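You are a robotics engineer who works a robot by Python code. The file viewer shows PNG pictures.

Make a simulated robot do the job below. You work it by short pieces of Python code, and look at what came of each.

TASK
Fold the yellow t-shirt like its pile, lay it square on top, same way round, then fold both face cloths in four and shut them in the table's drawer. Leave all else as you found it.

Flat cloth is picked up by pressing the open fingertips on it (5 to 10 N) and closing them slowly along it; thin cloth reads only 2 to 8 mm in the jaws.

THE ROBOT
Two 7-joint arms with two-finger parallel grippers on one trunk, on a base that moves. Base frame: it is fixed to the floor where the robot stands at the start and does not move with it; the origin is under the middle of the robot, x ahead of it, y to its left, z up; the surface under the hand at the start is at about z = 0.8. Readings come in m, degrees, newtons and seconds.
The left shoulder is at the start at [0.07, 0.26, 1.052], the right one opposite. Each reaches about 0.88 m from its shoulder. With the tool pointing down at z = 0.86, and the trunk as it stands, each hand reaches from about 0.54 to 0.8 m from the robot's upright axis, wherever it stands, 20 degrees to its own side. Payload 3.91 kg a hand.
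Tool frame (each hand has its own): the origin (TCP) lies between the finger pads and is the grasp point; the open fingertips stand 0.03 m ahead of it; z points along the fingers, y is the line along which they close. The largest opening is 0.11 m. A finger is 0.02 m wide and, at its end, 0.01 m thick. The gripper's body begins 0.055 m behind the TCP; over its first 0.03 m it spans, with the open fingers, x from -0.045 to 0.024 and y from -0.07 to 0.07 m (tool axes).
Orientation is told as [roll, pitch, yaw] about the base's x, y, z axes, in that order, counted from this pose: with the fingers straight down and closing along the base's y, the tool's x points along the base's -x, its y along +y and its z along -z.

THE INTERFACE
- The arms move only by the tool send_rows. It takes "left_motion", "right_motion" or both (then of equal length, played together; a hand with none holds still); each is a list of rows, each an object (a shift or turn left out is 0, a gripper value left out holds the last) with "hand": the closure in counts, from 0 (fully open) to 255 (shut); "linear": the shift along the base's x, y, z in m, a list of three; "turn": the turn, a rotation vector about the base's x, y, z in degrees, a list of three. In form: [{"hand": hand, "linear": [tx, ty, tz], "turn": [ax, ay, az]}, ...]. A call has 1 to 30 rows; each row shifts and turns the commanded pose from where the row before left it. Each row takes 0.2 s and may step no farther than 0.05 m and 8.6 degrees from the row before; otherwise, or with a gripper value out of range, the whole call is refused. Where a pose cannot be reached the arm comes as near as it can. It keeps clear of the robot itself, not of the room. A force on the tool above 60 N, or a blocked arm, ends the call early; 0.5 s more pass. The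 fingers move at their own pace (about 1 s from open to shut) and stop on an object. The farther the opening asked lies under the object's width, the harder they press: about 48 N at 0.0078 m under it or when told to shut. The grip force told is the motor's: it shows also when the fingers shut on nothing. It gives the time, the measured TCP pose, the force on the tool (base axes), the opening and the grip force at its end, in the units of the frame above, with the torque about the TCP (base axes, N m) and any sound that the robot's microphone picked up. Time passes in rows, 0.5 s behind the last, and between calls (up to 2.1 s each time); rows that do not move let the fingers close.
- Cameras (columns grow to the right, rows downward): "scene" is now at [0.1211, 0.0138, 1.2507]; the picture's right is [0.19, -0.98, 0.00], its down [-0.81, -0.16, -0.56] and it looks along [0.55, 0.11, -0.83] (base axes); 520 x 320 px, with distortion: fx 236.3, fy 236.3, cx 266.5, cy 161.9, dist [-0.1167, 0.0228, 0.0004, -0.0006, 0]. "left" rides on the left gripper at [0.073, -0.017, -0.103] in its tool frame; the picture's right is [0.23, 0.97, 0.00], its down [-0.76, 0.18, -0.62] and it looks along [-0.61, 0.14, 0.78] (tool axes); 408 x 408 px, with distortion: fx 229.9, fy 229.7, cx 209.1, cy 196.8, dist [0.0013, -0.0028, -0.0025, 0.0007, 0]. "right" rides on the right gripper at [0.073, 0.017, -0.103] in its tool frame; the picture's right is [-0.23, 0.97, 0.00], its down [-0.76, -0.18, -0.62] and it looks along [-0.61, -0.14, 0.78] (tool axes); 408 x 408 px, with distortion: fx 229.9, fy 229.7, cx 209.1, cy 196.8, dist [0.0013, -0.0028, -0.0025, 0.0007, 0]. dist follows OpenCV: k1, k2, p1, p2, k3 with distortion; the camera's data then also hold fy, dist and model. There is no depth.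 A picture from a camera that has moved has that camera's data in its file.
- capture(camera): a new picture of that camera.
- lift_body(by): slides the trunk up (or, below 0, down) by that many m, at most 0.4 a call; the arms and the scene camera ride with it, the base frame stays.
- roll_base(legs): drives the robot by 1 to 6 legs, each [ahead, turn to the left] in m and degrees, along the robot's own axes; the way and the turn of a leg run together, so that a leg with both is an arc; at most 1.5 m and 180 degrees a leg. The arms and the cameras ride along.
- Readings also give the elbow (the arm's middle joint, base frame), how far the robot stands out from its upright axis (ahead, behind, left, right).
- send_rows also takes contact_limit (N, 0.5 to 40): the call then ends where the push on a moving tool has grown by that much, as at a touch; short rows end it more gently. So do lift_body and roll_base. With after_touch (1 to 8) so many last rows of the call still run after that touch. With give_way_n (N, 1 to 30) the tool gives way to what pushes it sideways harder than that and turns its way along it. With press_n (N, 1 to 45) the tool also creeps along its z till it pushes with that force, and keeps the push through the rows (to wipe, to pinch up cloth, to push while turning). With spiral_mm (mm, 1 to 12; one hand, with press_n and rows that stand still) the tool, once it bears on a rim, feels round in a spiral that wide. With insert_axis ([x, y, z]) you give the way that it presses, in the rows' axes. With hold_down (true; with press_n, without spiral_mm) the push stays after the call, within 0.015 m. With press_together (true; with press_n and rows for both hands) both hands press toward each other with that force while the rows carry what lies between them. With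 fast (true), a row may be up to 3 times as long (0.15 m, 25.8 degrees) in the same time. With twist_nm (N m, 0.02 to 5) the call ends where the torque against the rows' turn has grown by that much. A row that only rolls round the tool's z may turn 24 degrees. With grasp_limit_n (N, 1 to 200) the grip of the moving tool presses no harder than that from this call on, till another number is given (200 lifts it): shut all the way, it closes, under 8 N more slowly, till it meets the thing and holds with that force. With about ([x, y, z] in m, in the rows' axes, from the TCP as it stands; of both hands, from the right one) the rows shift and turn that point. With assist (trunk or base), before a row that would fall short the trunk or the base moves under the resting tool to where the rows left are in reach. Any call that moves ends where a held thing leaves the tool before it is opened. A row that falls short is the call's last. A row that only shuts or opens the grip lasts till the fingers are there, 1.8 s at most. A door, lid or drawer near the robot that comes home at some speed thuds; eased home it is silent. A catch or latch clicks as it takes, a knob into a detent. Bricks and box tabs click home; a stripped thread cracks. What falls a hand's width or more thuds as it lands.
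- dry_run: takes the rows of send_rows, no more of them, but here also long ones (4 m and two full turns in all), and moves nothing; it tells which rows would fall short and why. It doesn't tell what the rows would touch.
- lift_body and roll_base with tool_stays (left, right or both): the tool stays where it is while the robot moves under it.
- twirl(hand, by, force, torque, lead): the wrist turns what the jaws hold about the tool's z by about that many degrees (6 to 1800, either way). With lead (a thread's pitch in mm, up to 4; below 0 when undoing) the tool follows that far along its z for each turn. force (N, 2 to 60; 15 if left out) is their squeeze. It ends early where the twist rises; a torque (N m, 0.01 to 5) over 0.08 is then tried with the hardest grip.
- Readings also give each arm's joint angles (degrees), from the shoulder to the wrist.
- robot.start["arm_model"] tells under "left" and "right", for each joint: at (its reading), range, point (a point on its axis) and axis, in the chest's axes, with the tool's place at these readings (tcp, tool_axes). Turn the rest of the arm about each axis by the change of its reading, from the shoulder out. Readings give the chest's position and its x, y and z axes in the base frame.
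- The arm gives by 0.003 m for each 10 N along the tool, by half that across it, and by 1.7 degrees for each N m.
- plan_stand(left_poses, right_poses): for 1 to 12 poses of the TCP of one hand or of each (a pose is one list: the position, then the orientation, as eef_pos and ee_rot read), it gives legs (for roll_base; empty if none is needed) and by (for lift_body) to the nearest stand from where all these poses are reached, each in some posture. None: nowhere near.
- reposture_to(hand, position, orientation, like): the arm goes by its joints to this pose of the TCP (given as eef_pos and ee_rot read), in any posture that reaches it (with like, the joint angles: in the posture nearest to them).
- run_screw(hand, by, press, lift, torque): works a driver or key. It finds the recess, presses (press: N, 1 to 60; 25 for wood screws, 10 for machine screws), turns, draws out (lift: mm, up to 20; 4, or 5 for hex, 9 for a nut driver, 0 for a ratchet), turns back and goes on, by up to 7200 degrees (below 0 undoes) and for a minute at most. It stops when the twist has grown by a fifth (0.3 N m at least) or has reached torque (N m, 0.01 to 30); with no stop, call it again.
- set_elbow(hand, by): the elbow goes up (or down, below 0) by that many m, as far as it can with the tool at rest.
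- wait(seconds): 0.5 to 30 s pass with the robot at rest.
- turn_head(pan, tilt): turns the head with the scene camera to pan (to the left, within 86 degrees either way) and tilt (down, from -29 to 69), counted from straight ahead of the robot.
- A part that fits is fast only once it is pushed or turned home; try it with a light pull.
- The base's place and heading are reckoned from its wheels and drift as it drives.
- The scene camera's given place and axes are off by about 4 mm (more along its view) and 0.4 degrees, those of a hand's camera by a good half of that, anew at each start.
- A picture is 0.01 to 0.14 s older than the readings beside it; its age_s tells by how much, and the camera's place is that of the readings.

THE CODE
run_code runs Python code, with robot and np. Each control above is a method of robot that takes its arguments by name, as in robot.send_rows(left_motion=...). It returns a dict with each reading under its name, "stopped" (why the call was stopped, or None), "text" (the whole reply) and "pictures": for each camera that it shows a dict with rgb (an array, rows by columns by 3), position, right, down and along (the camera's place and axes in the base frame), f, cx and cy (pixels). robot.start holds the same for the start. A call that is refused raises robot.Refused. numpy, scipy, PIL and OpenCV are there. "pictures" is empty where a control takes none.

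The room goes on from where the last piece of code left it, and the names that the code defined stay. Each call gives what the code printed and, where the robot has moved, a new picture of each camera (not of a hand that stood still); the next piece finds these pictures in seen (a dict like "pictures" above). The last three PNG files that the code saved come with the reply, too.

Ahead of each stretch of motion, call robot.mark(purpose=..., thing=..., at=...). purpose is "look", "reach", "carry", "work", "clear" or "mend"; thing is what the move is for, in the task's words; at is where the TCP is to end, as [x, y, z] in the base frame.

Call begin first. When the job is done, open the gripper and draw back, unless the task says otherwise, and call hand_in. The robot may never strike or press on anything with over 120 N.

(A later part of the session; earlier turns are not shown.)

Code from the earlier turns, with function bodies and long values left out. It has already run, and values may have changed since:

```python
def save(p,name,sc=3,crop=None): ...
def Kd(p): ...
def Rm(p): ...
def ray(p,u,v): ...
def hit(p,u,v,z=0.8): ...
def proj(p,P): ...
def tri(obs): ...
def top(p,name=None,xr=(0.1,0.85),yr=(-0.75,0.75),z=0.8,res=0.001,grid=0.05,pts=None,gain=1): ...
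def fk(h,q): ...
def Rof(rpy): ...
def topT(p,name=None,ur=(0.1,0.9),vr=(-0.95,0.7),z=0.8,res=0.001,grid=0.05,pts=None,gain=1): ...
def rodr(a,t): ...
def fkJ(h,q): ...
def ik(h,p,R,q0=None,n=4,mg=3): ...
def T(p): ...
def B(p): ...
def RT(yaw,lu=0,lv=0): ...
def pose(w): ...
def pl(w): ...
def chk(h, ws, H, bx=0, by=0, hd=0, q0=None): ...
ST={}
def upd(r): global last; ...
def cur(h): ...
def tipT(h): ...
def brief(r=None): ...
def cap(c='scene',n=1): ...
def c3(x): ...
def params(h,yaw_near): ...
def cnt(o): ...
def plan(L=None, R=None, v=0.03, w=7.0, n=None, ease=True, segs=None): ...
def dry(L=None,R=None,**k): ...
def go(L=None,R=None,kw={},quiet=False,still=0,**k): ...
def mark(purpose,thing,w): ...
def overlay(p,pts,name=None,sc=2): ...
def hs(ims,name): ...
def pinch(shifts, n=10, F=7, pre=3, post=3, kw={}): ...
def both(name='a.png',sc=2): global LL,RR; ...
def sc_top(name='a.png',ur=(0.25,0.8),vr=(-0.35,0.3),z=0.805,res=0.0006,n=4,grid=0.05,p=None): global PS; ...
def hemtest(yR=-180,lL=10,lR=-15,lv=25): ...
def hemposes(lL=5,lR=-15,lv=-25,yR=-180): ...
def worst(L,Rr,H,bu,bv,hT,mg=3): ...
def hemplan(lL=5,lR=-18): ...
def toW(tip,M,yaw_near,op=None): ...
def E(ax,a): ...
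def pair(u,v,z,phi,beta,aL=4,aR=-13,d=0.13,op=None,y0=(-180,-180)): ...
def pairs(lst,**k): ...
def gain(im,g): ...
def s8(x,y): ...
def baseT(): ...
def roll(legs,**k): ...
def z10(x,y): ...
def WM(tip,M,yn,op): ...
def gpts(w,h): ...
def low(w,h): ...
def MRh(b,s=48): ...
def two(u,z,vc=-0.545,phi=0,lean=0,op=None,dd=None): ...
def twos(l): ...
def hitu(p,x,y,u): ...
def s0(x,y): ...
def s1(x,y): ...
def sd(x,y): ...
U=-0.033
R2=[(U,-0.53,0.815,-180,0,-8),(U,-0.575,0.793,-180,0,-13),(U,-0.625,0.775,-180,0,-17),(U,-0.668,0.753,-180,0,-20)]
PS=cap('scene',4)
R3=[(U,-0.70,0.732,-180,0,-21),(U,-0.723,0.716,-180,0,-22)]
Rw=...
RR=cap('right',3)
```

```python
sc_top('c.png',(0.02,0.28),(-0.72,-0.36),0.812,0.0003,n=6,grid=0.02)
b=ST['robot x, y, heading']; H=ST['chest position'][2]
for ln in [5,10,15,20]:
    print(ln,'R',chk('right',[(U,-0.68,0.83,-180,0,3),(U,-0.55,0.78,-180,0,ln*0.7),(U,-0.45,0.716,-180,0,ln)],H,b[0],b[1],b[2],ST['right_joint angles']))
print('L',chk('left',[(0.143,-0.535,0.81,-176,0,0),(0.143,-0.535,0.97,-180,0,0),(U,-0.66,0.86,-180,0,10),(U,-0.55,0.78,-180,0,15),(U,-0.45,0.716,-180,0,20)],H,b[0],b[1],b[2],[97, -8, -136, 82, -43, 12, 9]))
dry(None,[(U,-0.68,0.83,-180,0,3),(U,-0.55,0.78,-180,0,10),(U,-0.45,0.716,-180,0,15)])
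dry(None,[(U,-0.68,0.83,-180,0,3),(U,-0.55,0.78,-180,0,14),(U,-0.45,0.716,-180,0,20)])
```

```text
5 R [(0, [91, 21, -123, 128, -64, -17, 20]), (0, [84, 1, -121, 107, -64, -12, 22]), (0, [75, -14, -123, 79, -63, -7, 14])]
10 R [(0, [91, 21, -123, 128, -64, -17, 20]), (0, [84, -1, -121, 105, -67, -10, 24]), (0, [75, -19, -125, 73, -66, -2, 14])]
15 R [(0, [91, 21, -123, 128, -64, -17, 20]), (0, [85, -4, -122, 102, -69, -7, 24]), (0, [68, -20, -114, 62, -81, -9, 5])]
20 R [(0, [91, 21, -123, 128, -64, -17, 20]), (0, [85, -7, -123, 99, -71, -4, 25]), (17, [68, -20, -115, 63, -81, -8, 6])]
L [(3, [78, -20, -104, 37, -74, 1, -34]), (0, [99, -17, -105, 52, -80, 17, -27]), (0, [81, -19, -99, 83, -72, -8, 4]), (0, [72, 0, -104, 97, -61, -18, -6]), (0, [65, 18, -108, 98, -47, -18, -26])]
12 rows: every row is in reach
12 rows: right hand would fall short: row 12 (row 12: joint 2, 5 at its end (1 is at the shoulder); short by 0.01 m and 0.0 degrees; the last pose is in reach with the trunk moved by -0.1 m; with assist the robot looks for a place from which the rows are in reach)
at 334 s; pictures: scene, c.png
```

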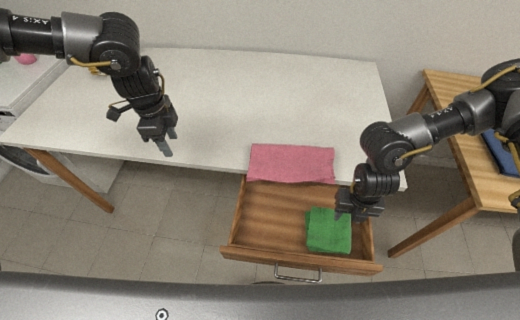

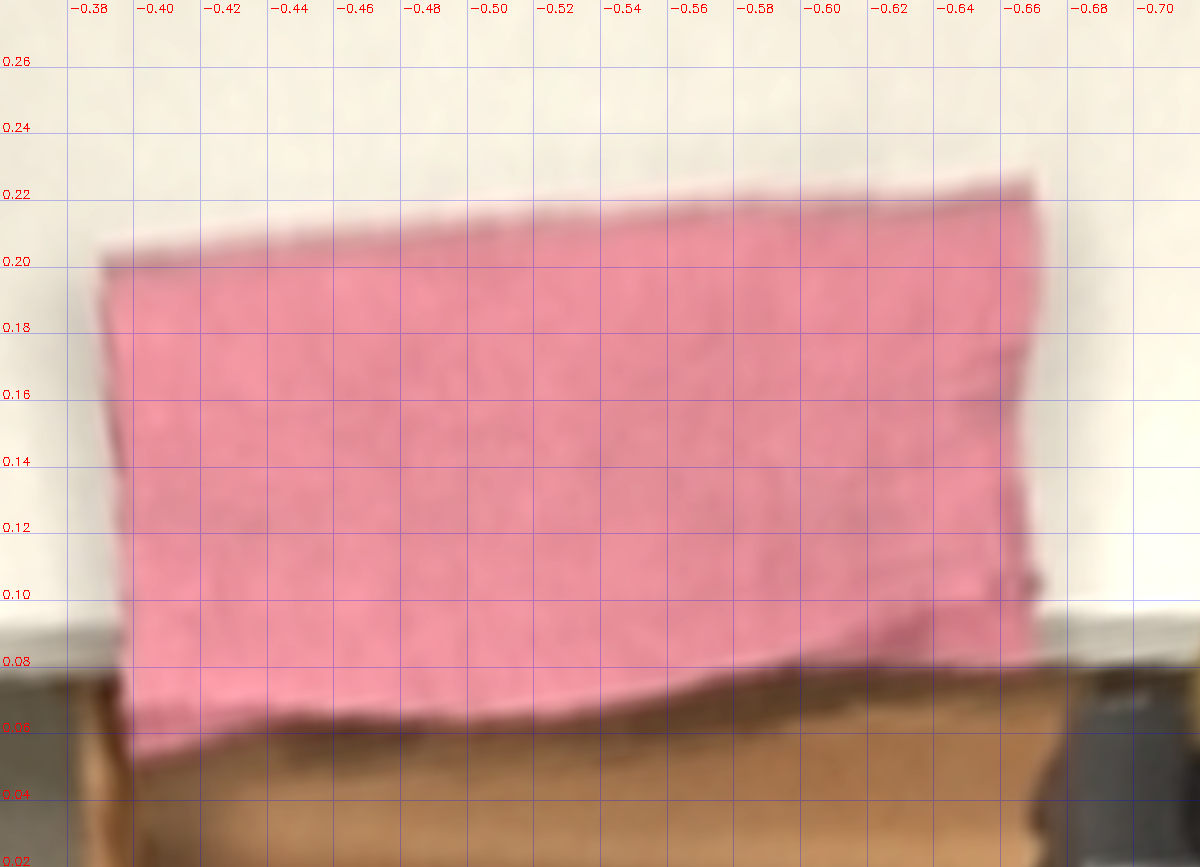

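```python
Rw=[(0.0,-0.665,0.855,-179,0,0,0.052),(0.08,-0.58,0.875,-177,0,0,0.052),(0.143,-0.532,0.868,-175.7,0,0,0.052)]
t=dry(None,Rw+[(0.143,-0.532,0.805),(0.143,-0.532,0.98)])
if 'every' in t:
    mark('reach','pink face cloth',Rw[-1])
    r=go(None,Rw,v=0.03)
    RR=cap('right',3); topT(RR,'a.png',(0.0,0.28),(-0.72,-0.36),0.817,0.0003,0.02,gain=1.3)
```

```text
19 rows: every row is in reach
left tipT [ 0.0448 -0.2074  0.9605] rot [0.2, -0.4, -70.0] F [-0.2, 0.2, -0.4] w 0.0486 g 0.1 q [113, 31, -126, 109, -61, 11, 75]
right tipT [ 0.1436 -0.5316  0.8681] rot [0.3, 0.1, -164.9] F [-0.1, 0.2, 0.3] w 0.0528 g 0.1 q [95, 4, -118, 79, -63, 10, -9]
t 336.7 base [-0.3125, -0.6038, 18.6] H 1.2427 ["right joints allow a turn about the tool's z of: [190.0, -170.0]"]
at 337 s; pictures: scene, right, a.png
```

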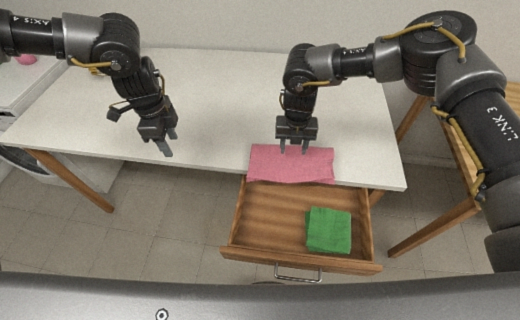

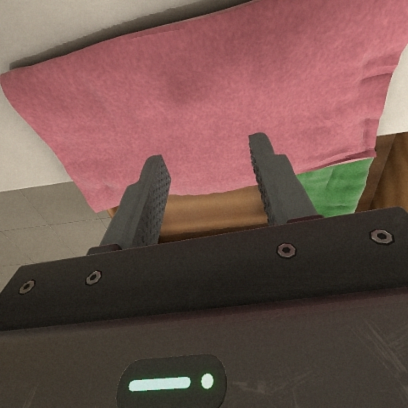

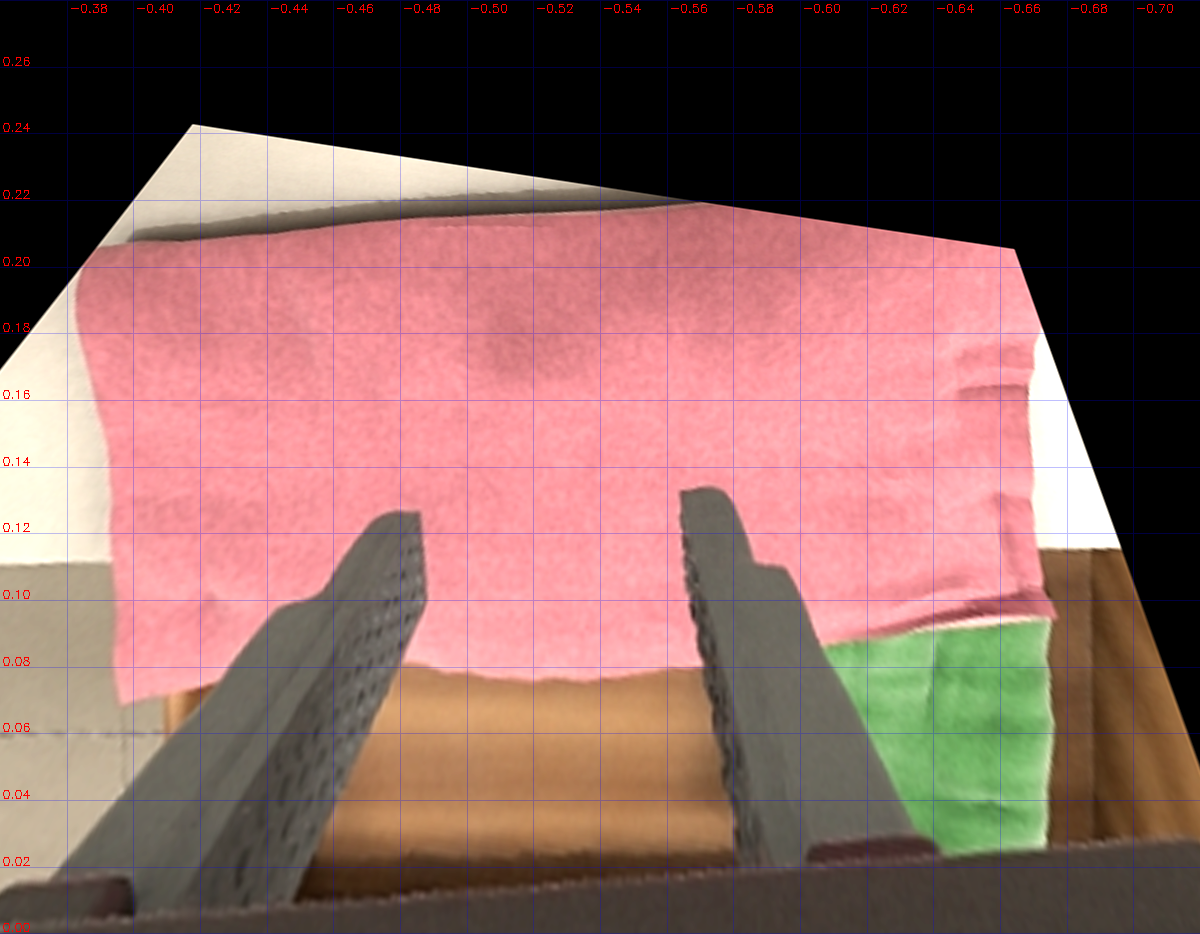

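```python
w=(0.147,-0.5338,0.8085,-175.7,0,0,0.052)
mark('reach','pink face cloth',w)
r=go(None,[w],v=0.014,quiet=True)
r=pinch({'right':(0,0)},n=9,F=8,pre=4,post=3)
RR=cap('right',2); save(np.clip(RR['rgb'][:260]*1.3,0,255).astype(np.uint8),'b.png',3)
sc_top('c.png',(0.02,0.28),(-0.72,-0.36),0.812,0.0003,n=4,grid=0.02)
```

```text
left tipT [ 0.044  -0.2076  0.961 ] rot [0.3, -0.4, -70.0] F [-0.4, 0.3, -0.5] w 0.0486 g 0.1 q [113, 31, -126, 109, -61, 11, 75]
right tipT [ 0.1474 -0.5333  0.8102] rot [0.0, 0.2, -165.1] F [-0.1, -0.8, 8.8] w 0.0088 g 45.6 q [88, 2, -121, 73, -59, 7, -13]
t 343.5 base [-0.3125, -0.6038, 18.6] H 1.2427 ["right joints allow a turn about the tool's z of: [200.0, -170.0]"]
at 344 s; pictures: scene, right, b.png, c.png
```

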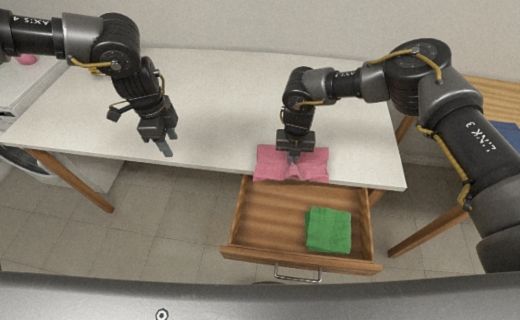

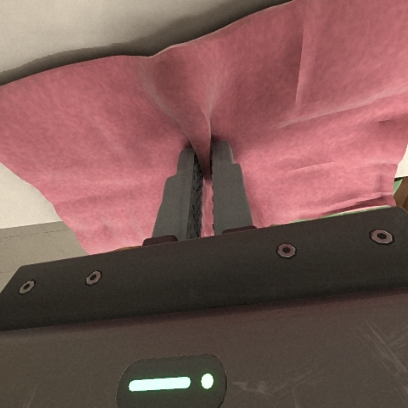

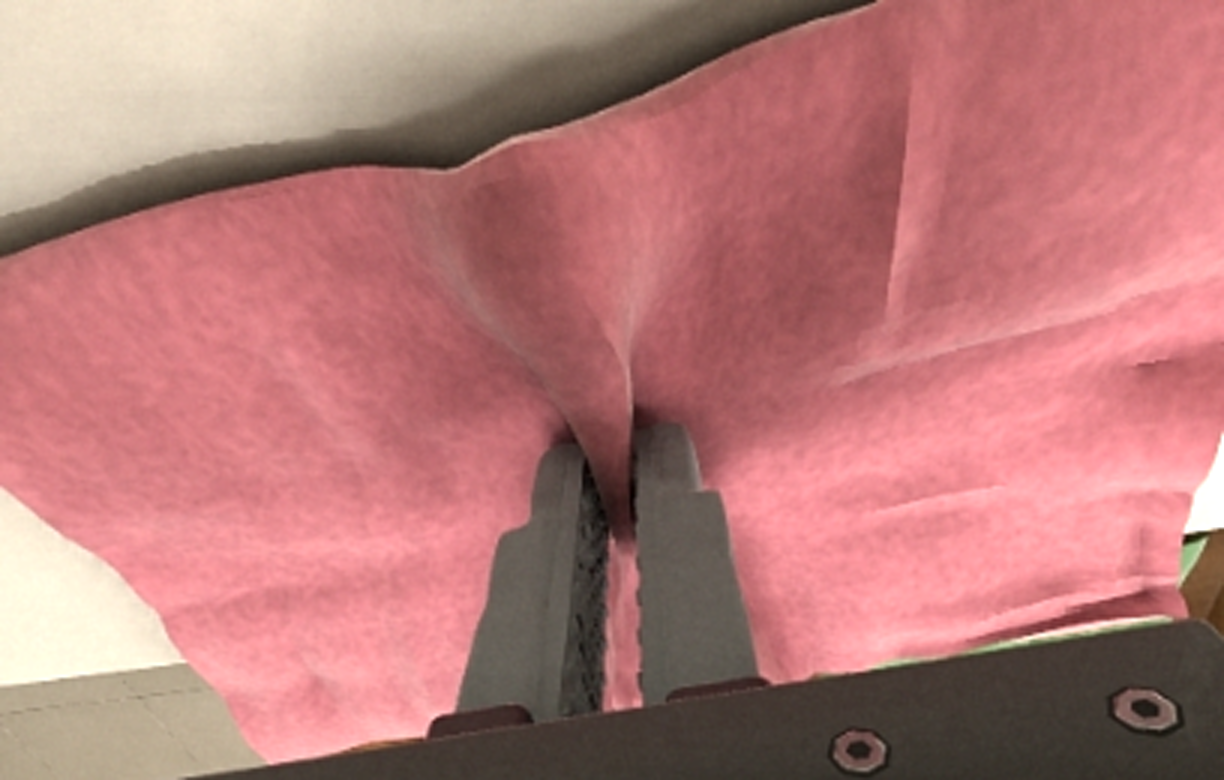

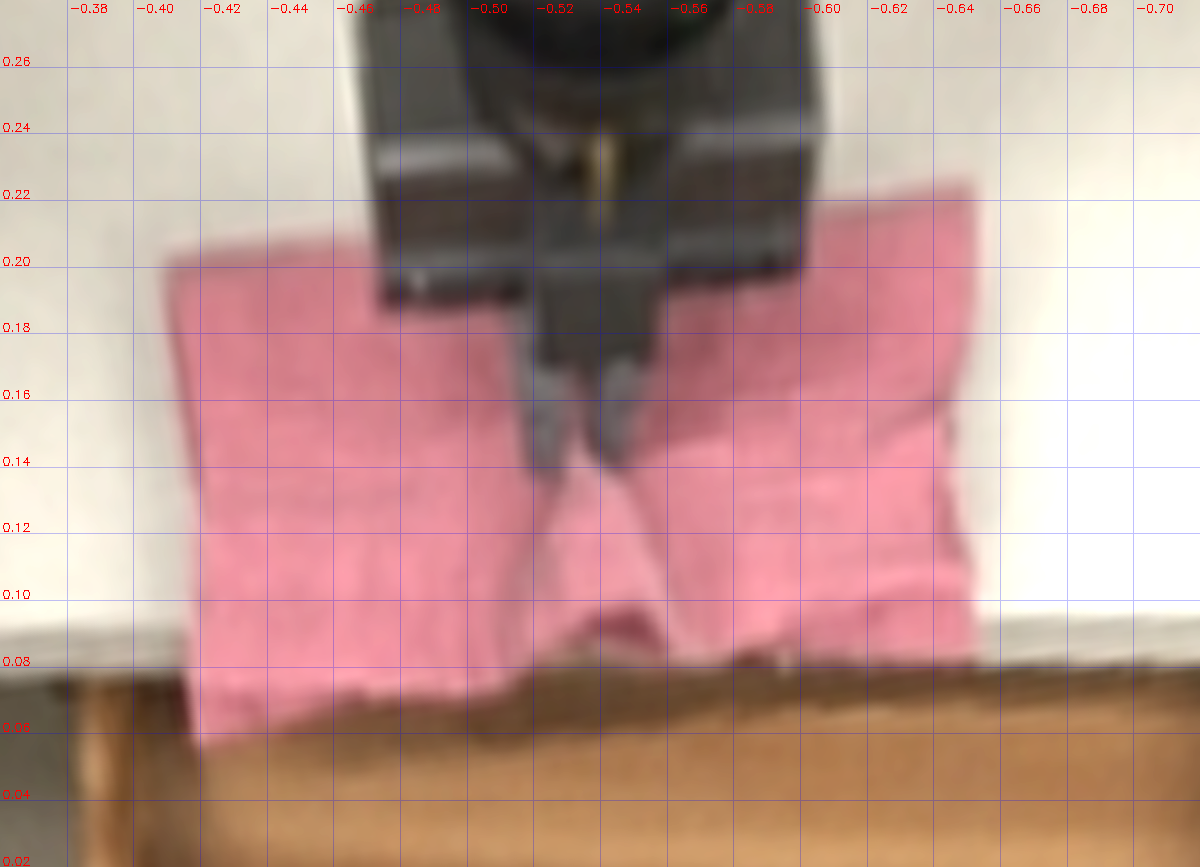

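```python
w=(0.147,-0.5335,0.968,-175.7,0,0)
mark('work','pink face cloth',w)
r=go(None,[w],v=0.016)
RR=cap('right',1); save(np.clip(RR['rgb'][:260]*1.3,0,255).astype(np.uint8),'b.png',3)
PS=cap('scene',3); save(PS,'s.png',8,(240,80,360,200))
LL=cap('left',1)
```

```text
left tipT [ 0.0448 -0.2073  0.9605] rot [0.2, -0.4, -69.9] F [-0.3, 0.3, -0.3] w 0.0486 g 0.1 q [113, 31, -126, 109, -61, 11, 75]
right tipT [ 0.1473 -0.533   0.9645] rot [-0.1, -0.3, -165.0] F [0.2, 0.3, -0.1] w 0.0079 g 41.5 q [104, 6, -112, 83, -70, 16, -9]
t 346.3 base [-0.3125, -0.6038, 18.6] H 1.2427 ["right joints allow a turn about the tool's z of: [180.0, -180.0]"]
at 347 s; pictures: scene, right, b.png, s.png
```

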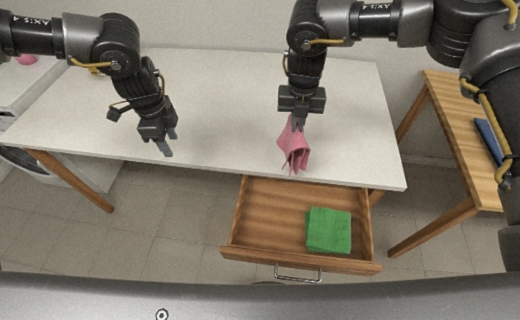

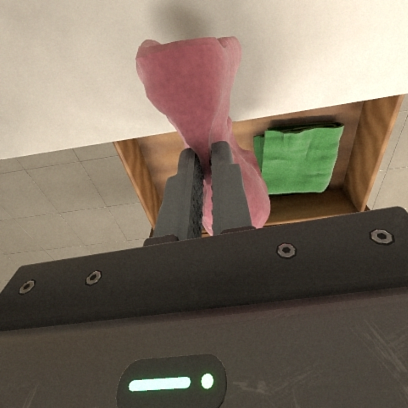

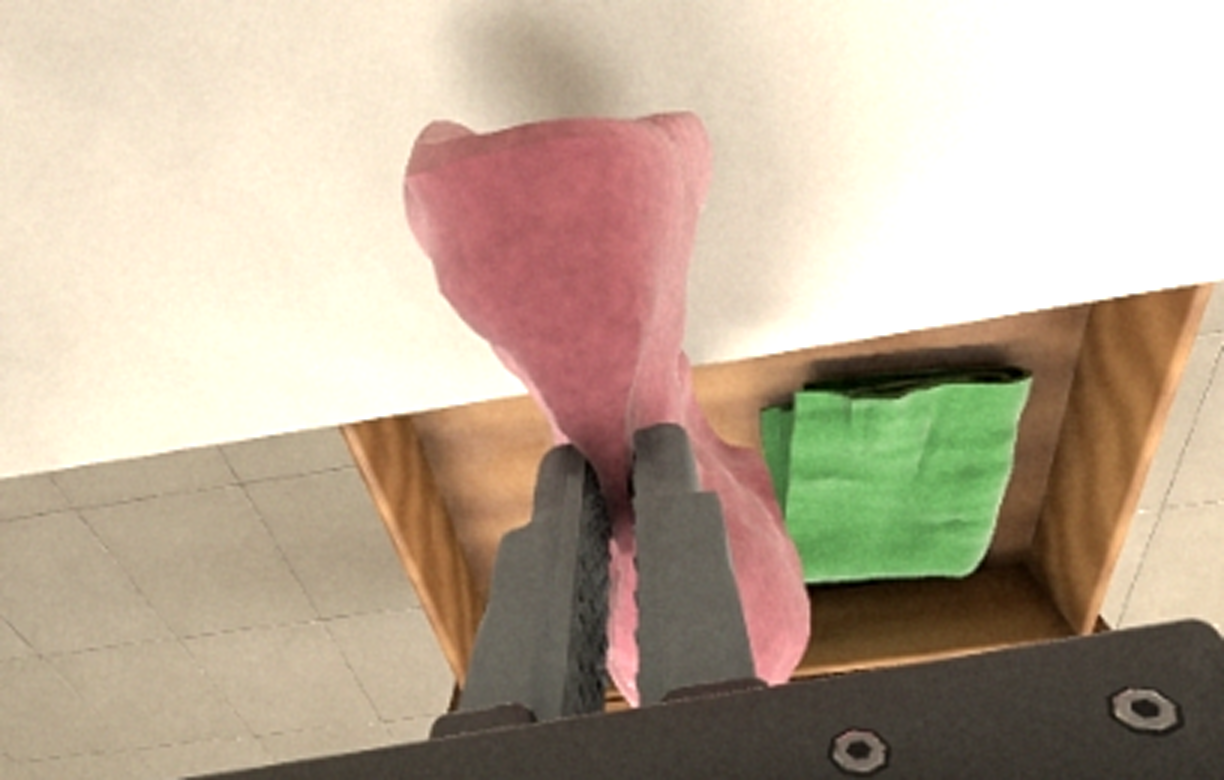

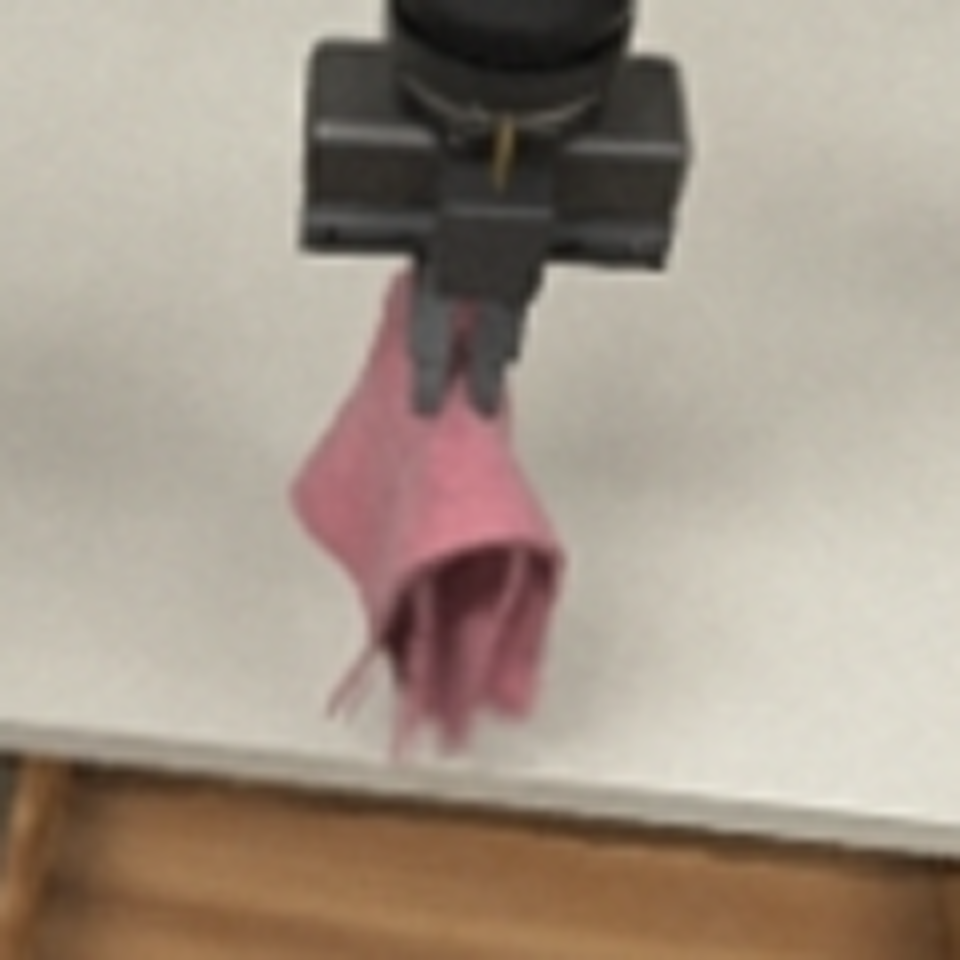

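```python
U=-0.03
R1=[(0.07,-0.585,0.968,-177,0,0),(0.005,-0.66,0.945,-179,0,0),(U,-0.70,0.895,-180,0,0),(U,-0.695,0.862,-180,0,2)]
R2=[(U,-0.665,0.836,-180,0,6),(U,-0.62,0.818,-180,0,10),(U,-0.57,0.795,-180,0,13),(U,-0.505,0.758,-180,0,15)]
R3=[(U,-0.472,0.735,-180,0,15),(U,-0.447,0.717,-180,0,15)]
t=dry(None,R1+R2+R3,v=0.025)
print([low(w,'right') for w in R3])
if 'every' in t:
    mark('carry','pink face cloth',R2[-1])
    r=go(None,R1+R2,segs=[4,4,3.5,2.2,2.3,2.7,3,4.2])
    RR=cap('right',2); save(np.clip(RR['rgb'][:260]*1.6,0,255).astype(np.uint8),'b.png',3)
    PS=cap('scene',4); save(PS,'s.png',7,(210,150,380,280))
```

```text
26 rows: every row is in reach
[array([0.799, 0.732, 0.853, 0.885]), array([0.781, 0.714, 0.835, 0.867])]
left tipT [ 0.0447 -0.2073  0.9605] rot [0.2, -0.4, -70.0] F [-0.3, 0.2, -0.4] w 0.0486 g 0.1 q [113, 31, -126, 109, -61, 11, 75]
right tipT [-0.0303 -0.505   0.7572] rot [14.9, 0.2, -169.5] F [0.3, 0.3, 0.0] w 0.0077 g 40.4 q [81, -13, -123, 86, -72, -2, 20]
t 353.9 base [-0.3125, -0.6038, 18.6] H 1.2424 ["right joints allow a turn about the tool's z of: [150.0, -200.0]"]
at 354 s; pictures: scene, right, b.png, s.png
```

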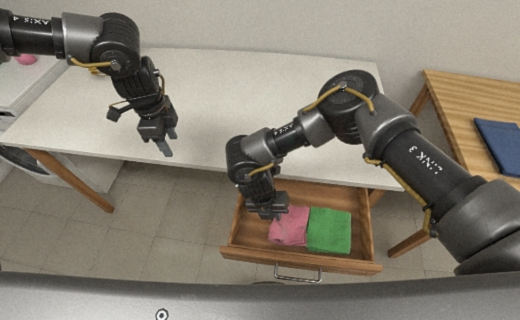

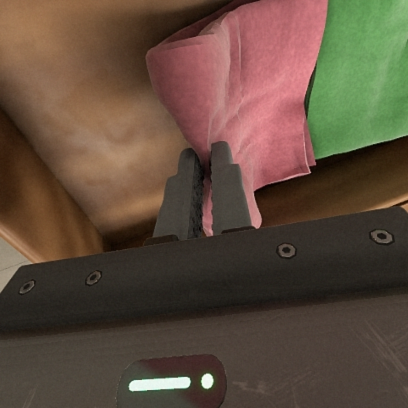

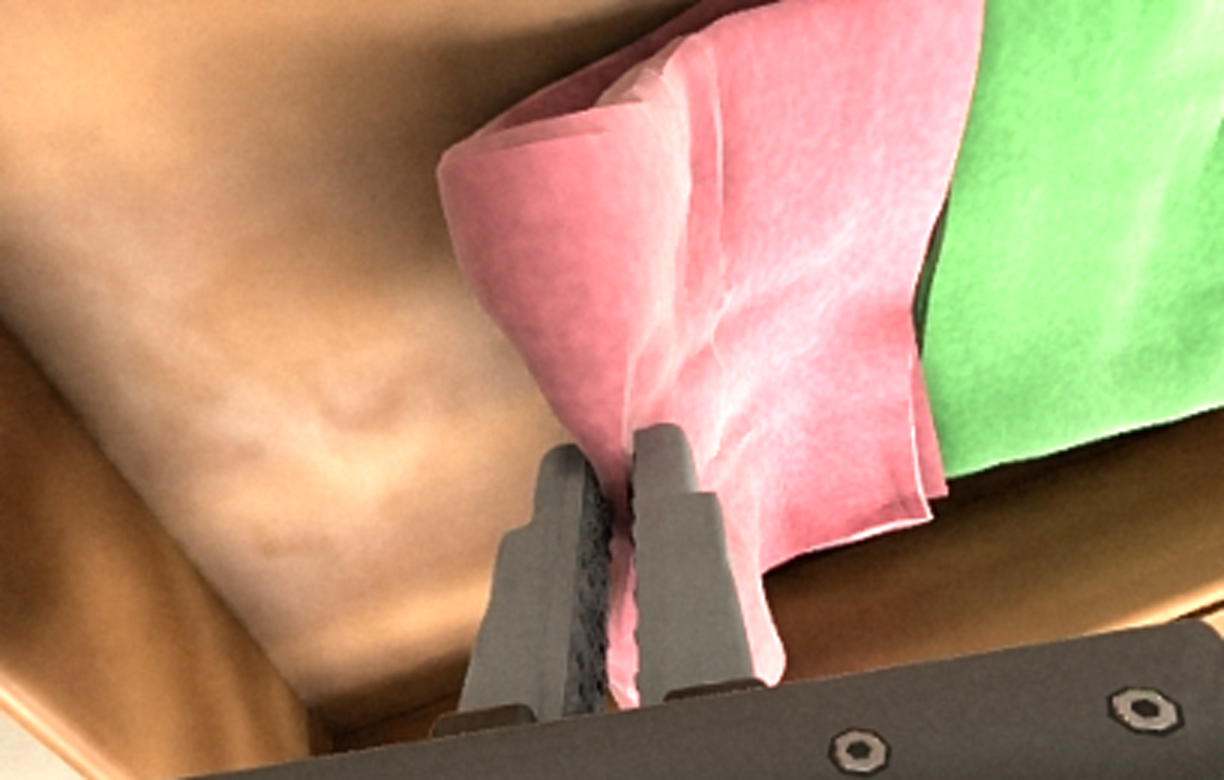

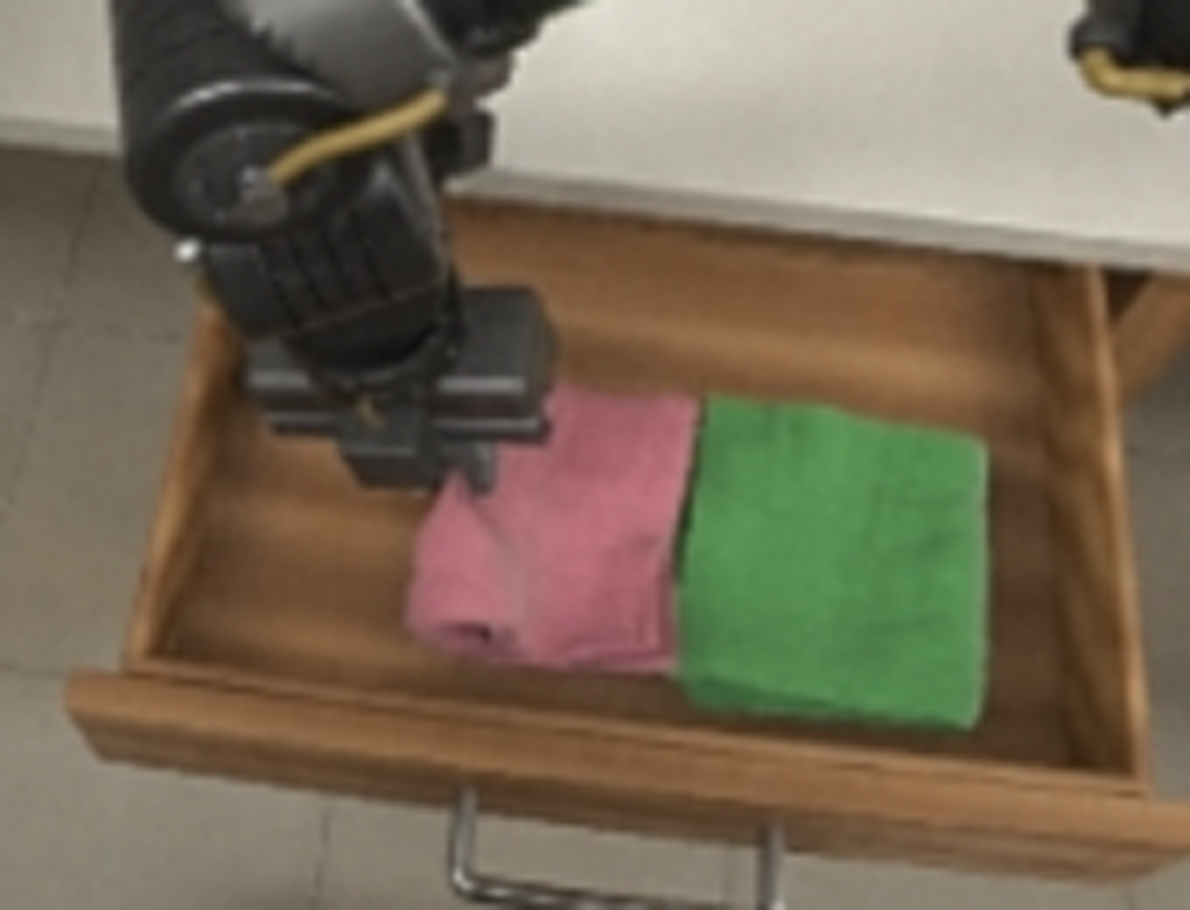

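```python
R3=[(U,-0.472,0.735,-180,0,15),(U,-0.444,0.718,-180,0,15)]
mark('carry','pink face cloth',R3[-1])
r=go(None,R3,v=0.014)
RR=cap('right',2); save(np.clip(RR['rgb'][:260]*1.7,0,255).astype(np.uint8),'b.png',3)
sc_top('c.png',(-0.16,0.12),(-0.68,-0.36),0.705,0.0003,n=6,grid=0.02)
```

```text
left tipT [ 0.0447 -0.2073  0.9605] rot [0.2, -0.4, -70.0] F [-0.3, 0.3, -0.4] w 0.0486 g 0.0 q [113, 31, -126, 109, -61, 11, 75]
right tipT [-0.0302 -0.4447  0.718 ] rot [14.9, 0.1, -169.5] F [0.3, 0.1, 0.2] w 0.0077 g 40.9 q [73, -23, -125, 64, -72, 0, 10]
t 355.9 base [-0.3125, -0.6038, 18.6] H 1.2432 ["right joints allow a turn about the tool's z of: [170.0, -180.0]"]
at 356 s; pictures: scene, right, b.png, c.png
```

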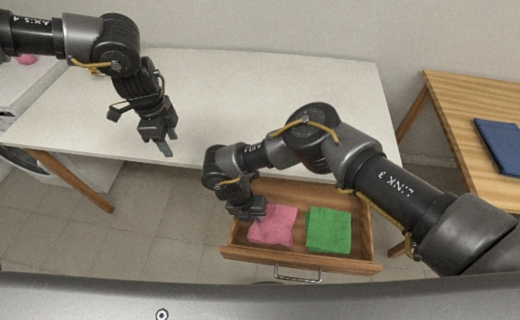

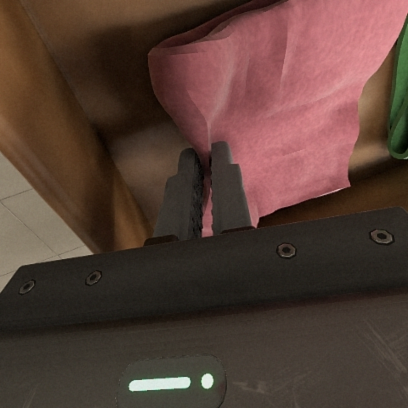

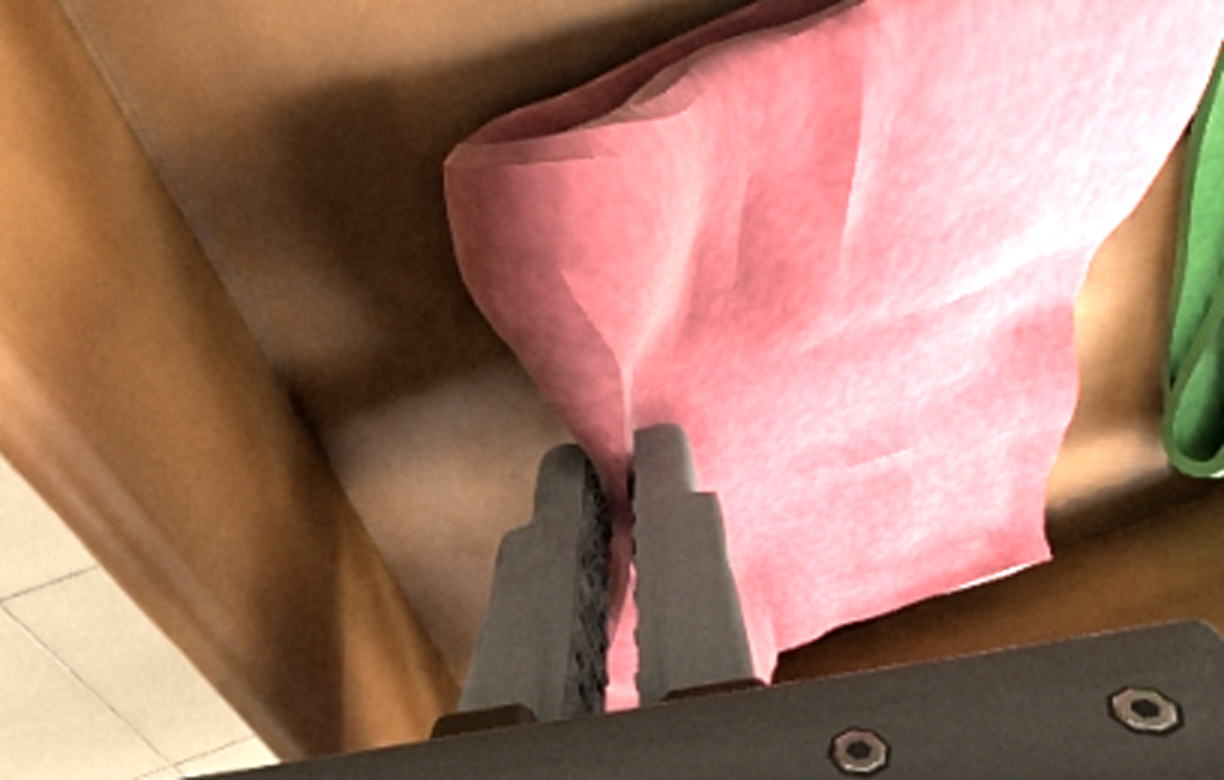

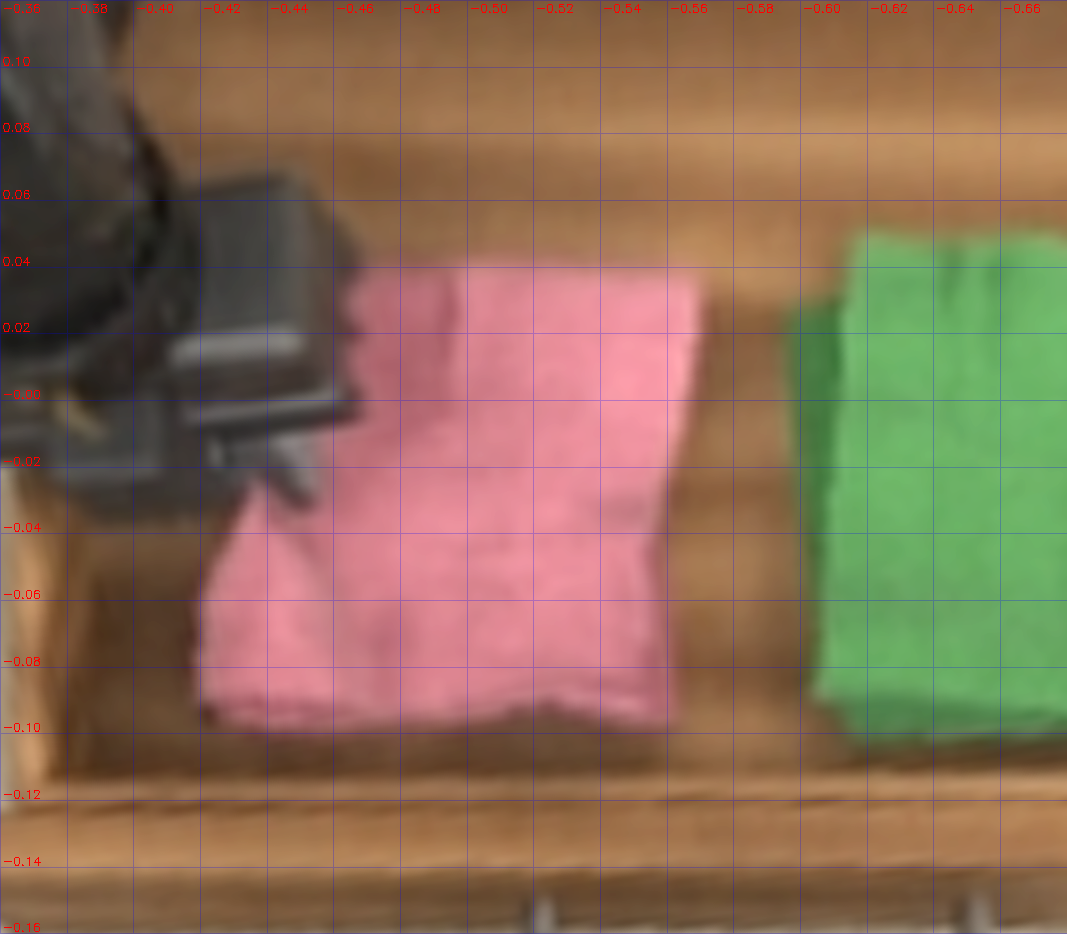

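```python
Rw=[(U,-0.4435,0.718,-180,0,13,0.022),(U,-0.442,0.72,-180,0,9,0.04),(U,-0.442,0.752,-180,0,5,0.046),(U,-0.47,0.795,-180,0,0,0.05),(U,-0.56,0.82,-180,0,0,0.05)]
mark('clear','pink face cloth',Rw[-1])
r=go(None,Rw,segs=[2.5,2.5,2.5,2.3,3.5],ease=False)
RR=cap('right',3); save(np.clip(RR['rgb'][:230]*1.7,0,255).astype(np.uint8),'a.png',3.5)
topT(RR,'b.png',(-0.16,0.12),(-0.68,-0.36),0.705,0.0003,0.02,gain=1.6)
sc_top('c.png',(-0.16,0.12),(-0.68,-0.36),0.705,0.0003,n=6,grid=0.02)
```

```text
left tipT [ 0.0447 -0.2076  0.9606] rot [0.2, -0.4, -69.9] F [-0.3, 0.1, -0.4] w 0.0486 g 0.1 q [113, 31, -126, 109, -61, 11, 75]
right tipT [-0.0301 -0.5599  0.8203] rot [0.0, -0.1, -169.3] F [0.1, 0.1, 0.2] w 0.0499 g 0.1 q [86, 7, -115, 114, -68, -13, 23]
t 359.1 base [-0.3125, -0.6038, 18.6] H 1.2437 ["right joints allow a turn about the tool's z of: [150.0, -200.0]"]
at 359 s; pictures: scene, right, a.png, b.png, c.png
```

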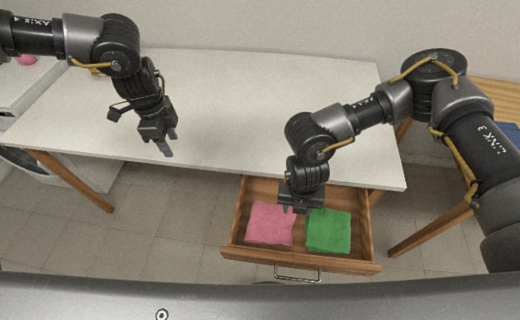

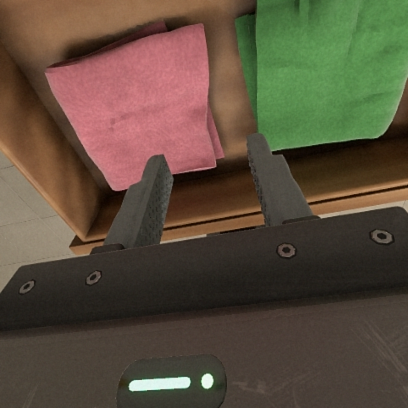

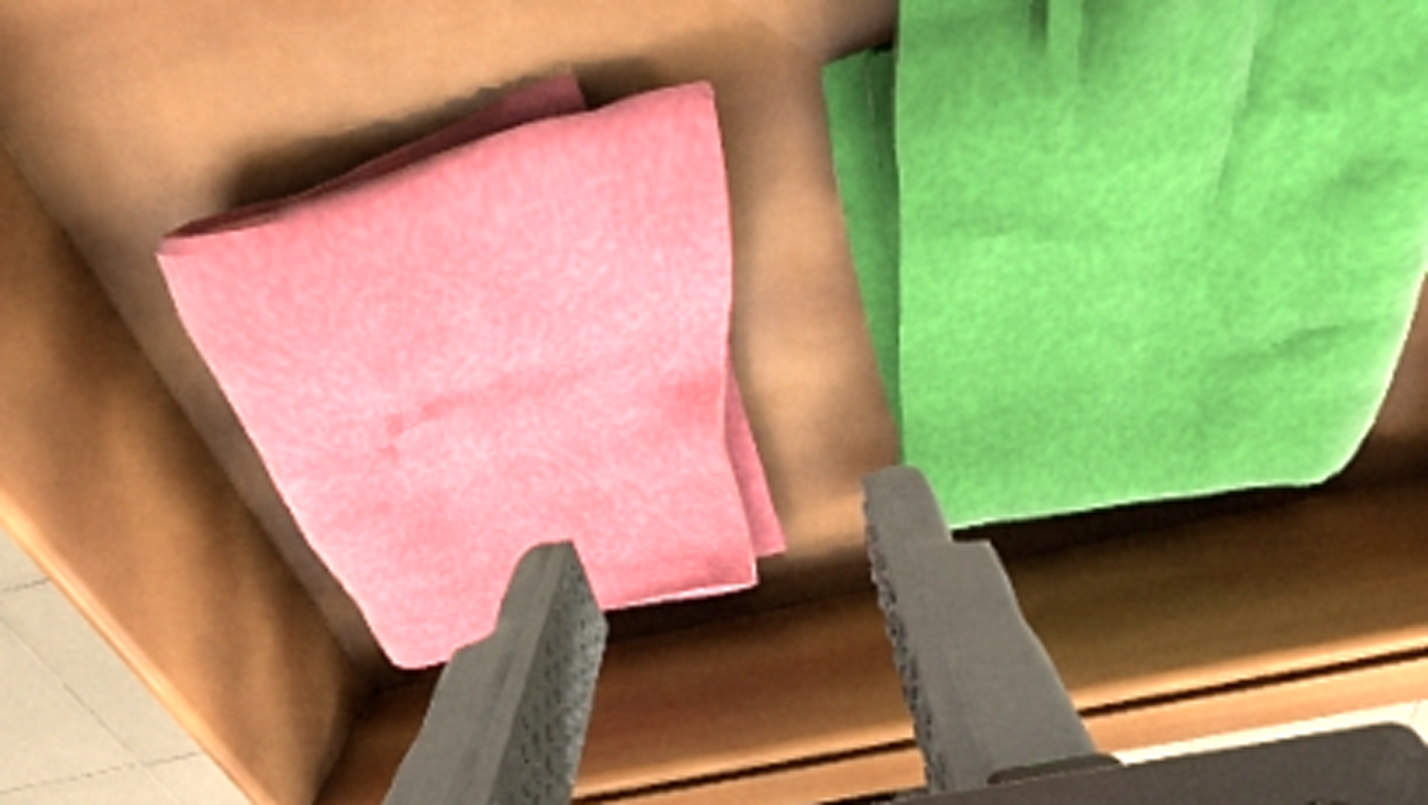

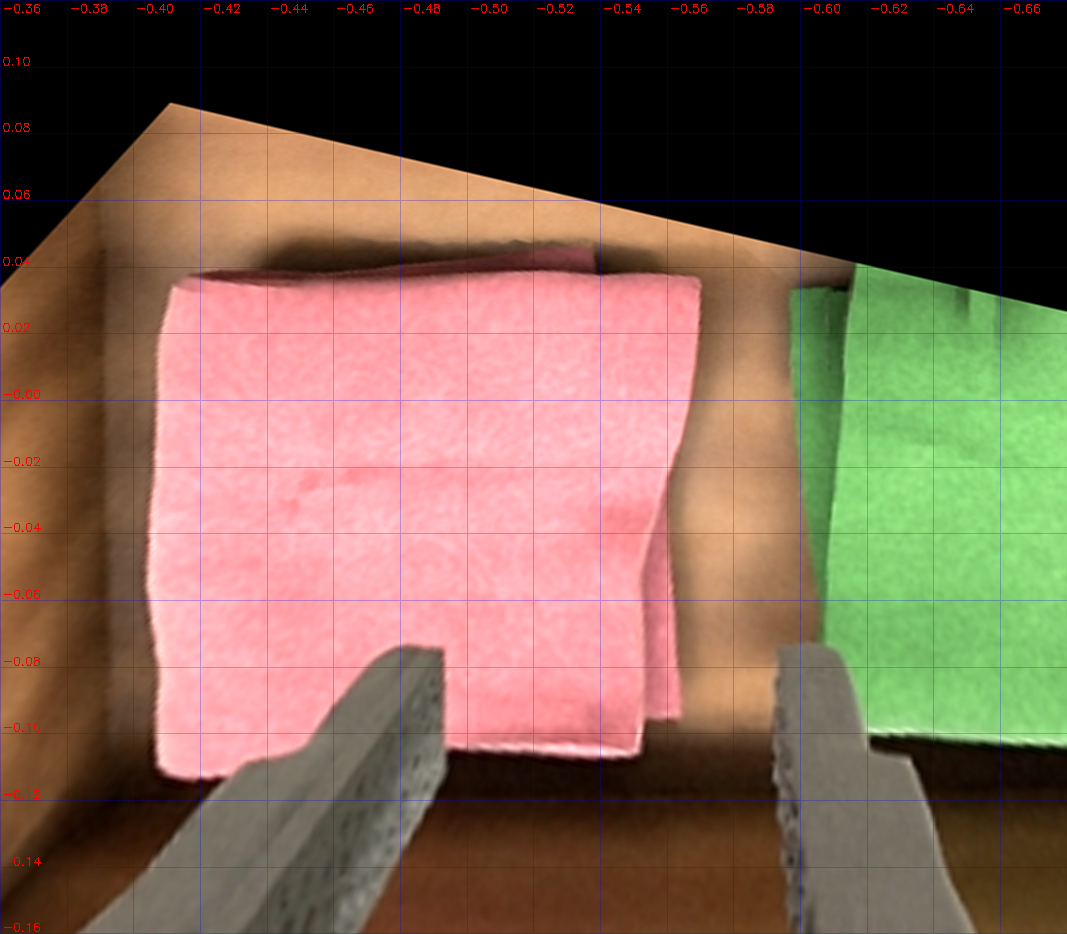

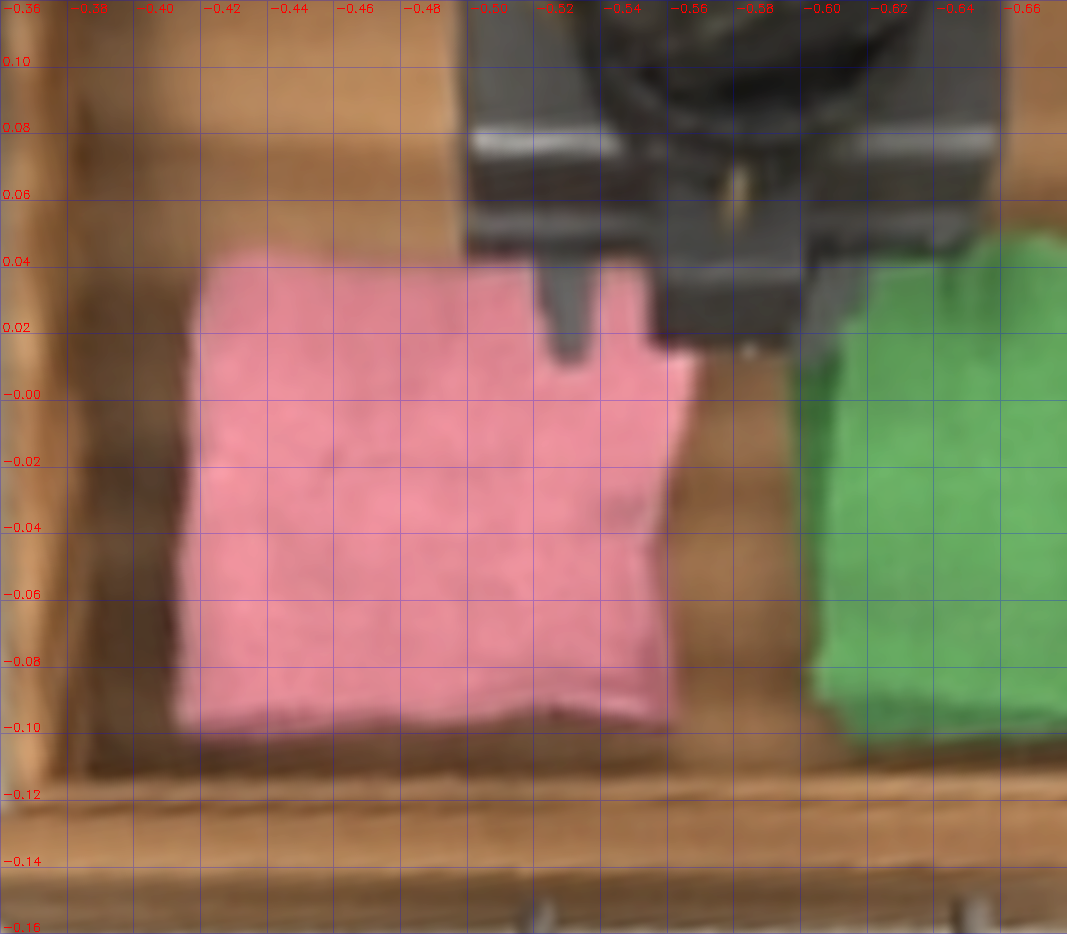

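```python
b=ST['robot x, y, heading']; H=ST['chest position'][2]
hd=np.radians(b[2])
for back in [0.16,0.20]:
    print(back,chk('right',[(-0.225,-0.587,0.76,-180,-10,0),(-0.215,-0.587,0.703,-180,-15,0),(-0.05,-0.587,0.703,-180,-25,0),(0.075,-0.587,0.703,-180,-30,0)],H,b[0]-back*np.cos(hd),b[1]-back*np.sin(hd),b[2],ST['right_joint angles']))
robot.mark(purpose='reach',thing="table's drawer",at=[float(a) for a in np.round(B([-0.228,-0.588,0.85]),3)])
r=roll([[-0.20,0]])
RR=cap('right',3); PS=cap('scene',6); save(PS,'s.png',6,(200,110,380,230))
overlay(RR,[(-0.192,v_,0.717) for v_ in np.linspace(-0.65,-0.524,5)],'b.png',2)
```

```text
0.16 [(0, [78, 0, -123, 117, -71, -33, 36]), (0, [70, -1, -128, 108, -67, -42, 30]), (0, [75, 4, -128, 88, -51, -38, 3]), (0, [75, 2, -130, 65, -39, -27, -14])]
0.2 [(0, [79, 2, -121, 111, -67, -30, 26]), (0, [72, 1, -126, 102, -63, -39, 20]), (0, [75, 4, -127, 81, -47, -33, -4]), (0, [73, 0, -130, 52, -37, -19, -20])]
left tipT [-0.153  -0.2363  0.9599] rot [0.2, -0.4, -70.1] F [-0.2, 0.5, -0.5] w 0.0486 g 0.0 q [113, 31, -126, 109, -61, 11, 75]
right tipT [-0.2283 -0.5887  0.8198] rot [0.1, -0.2, -169.5] F [0.3, 0.3, 0.2] w 0.0499 g 0.0 q [86, 7, -115, 114, -68, -13, 23]
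t 361.4 base [-0.5019, -0.6681, 18.9] H 1.2437 []
baseT [-0.616 -0.564  8.3  ]
at 361 s; pictures: scene, right, left, s.png, b.png
```

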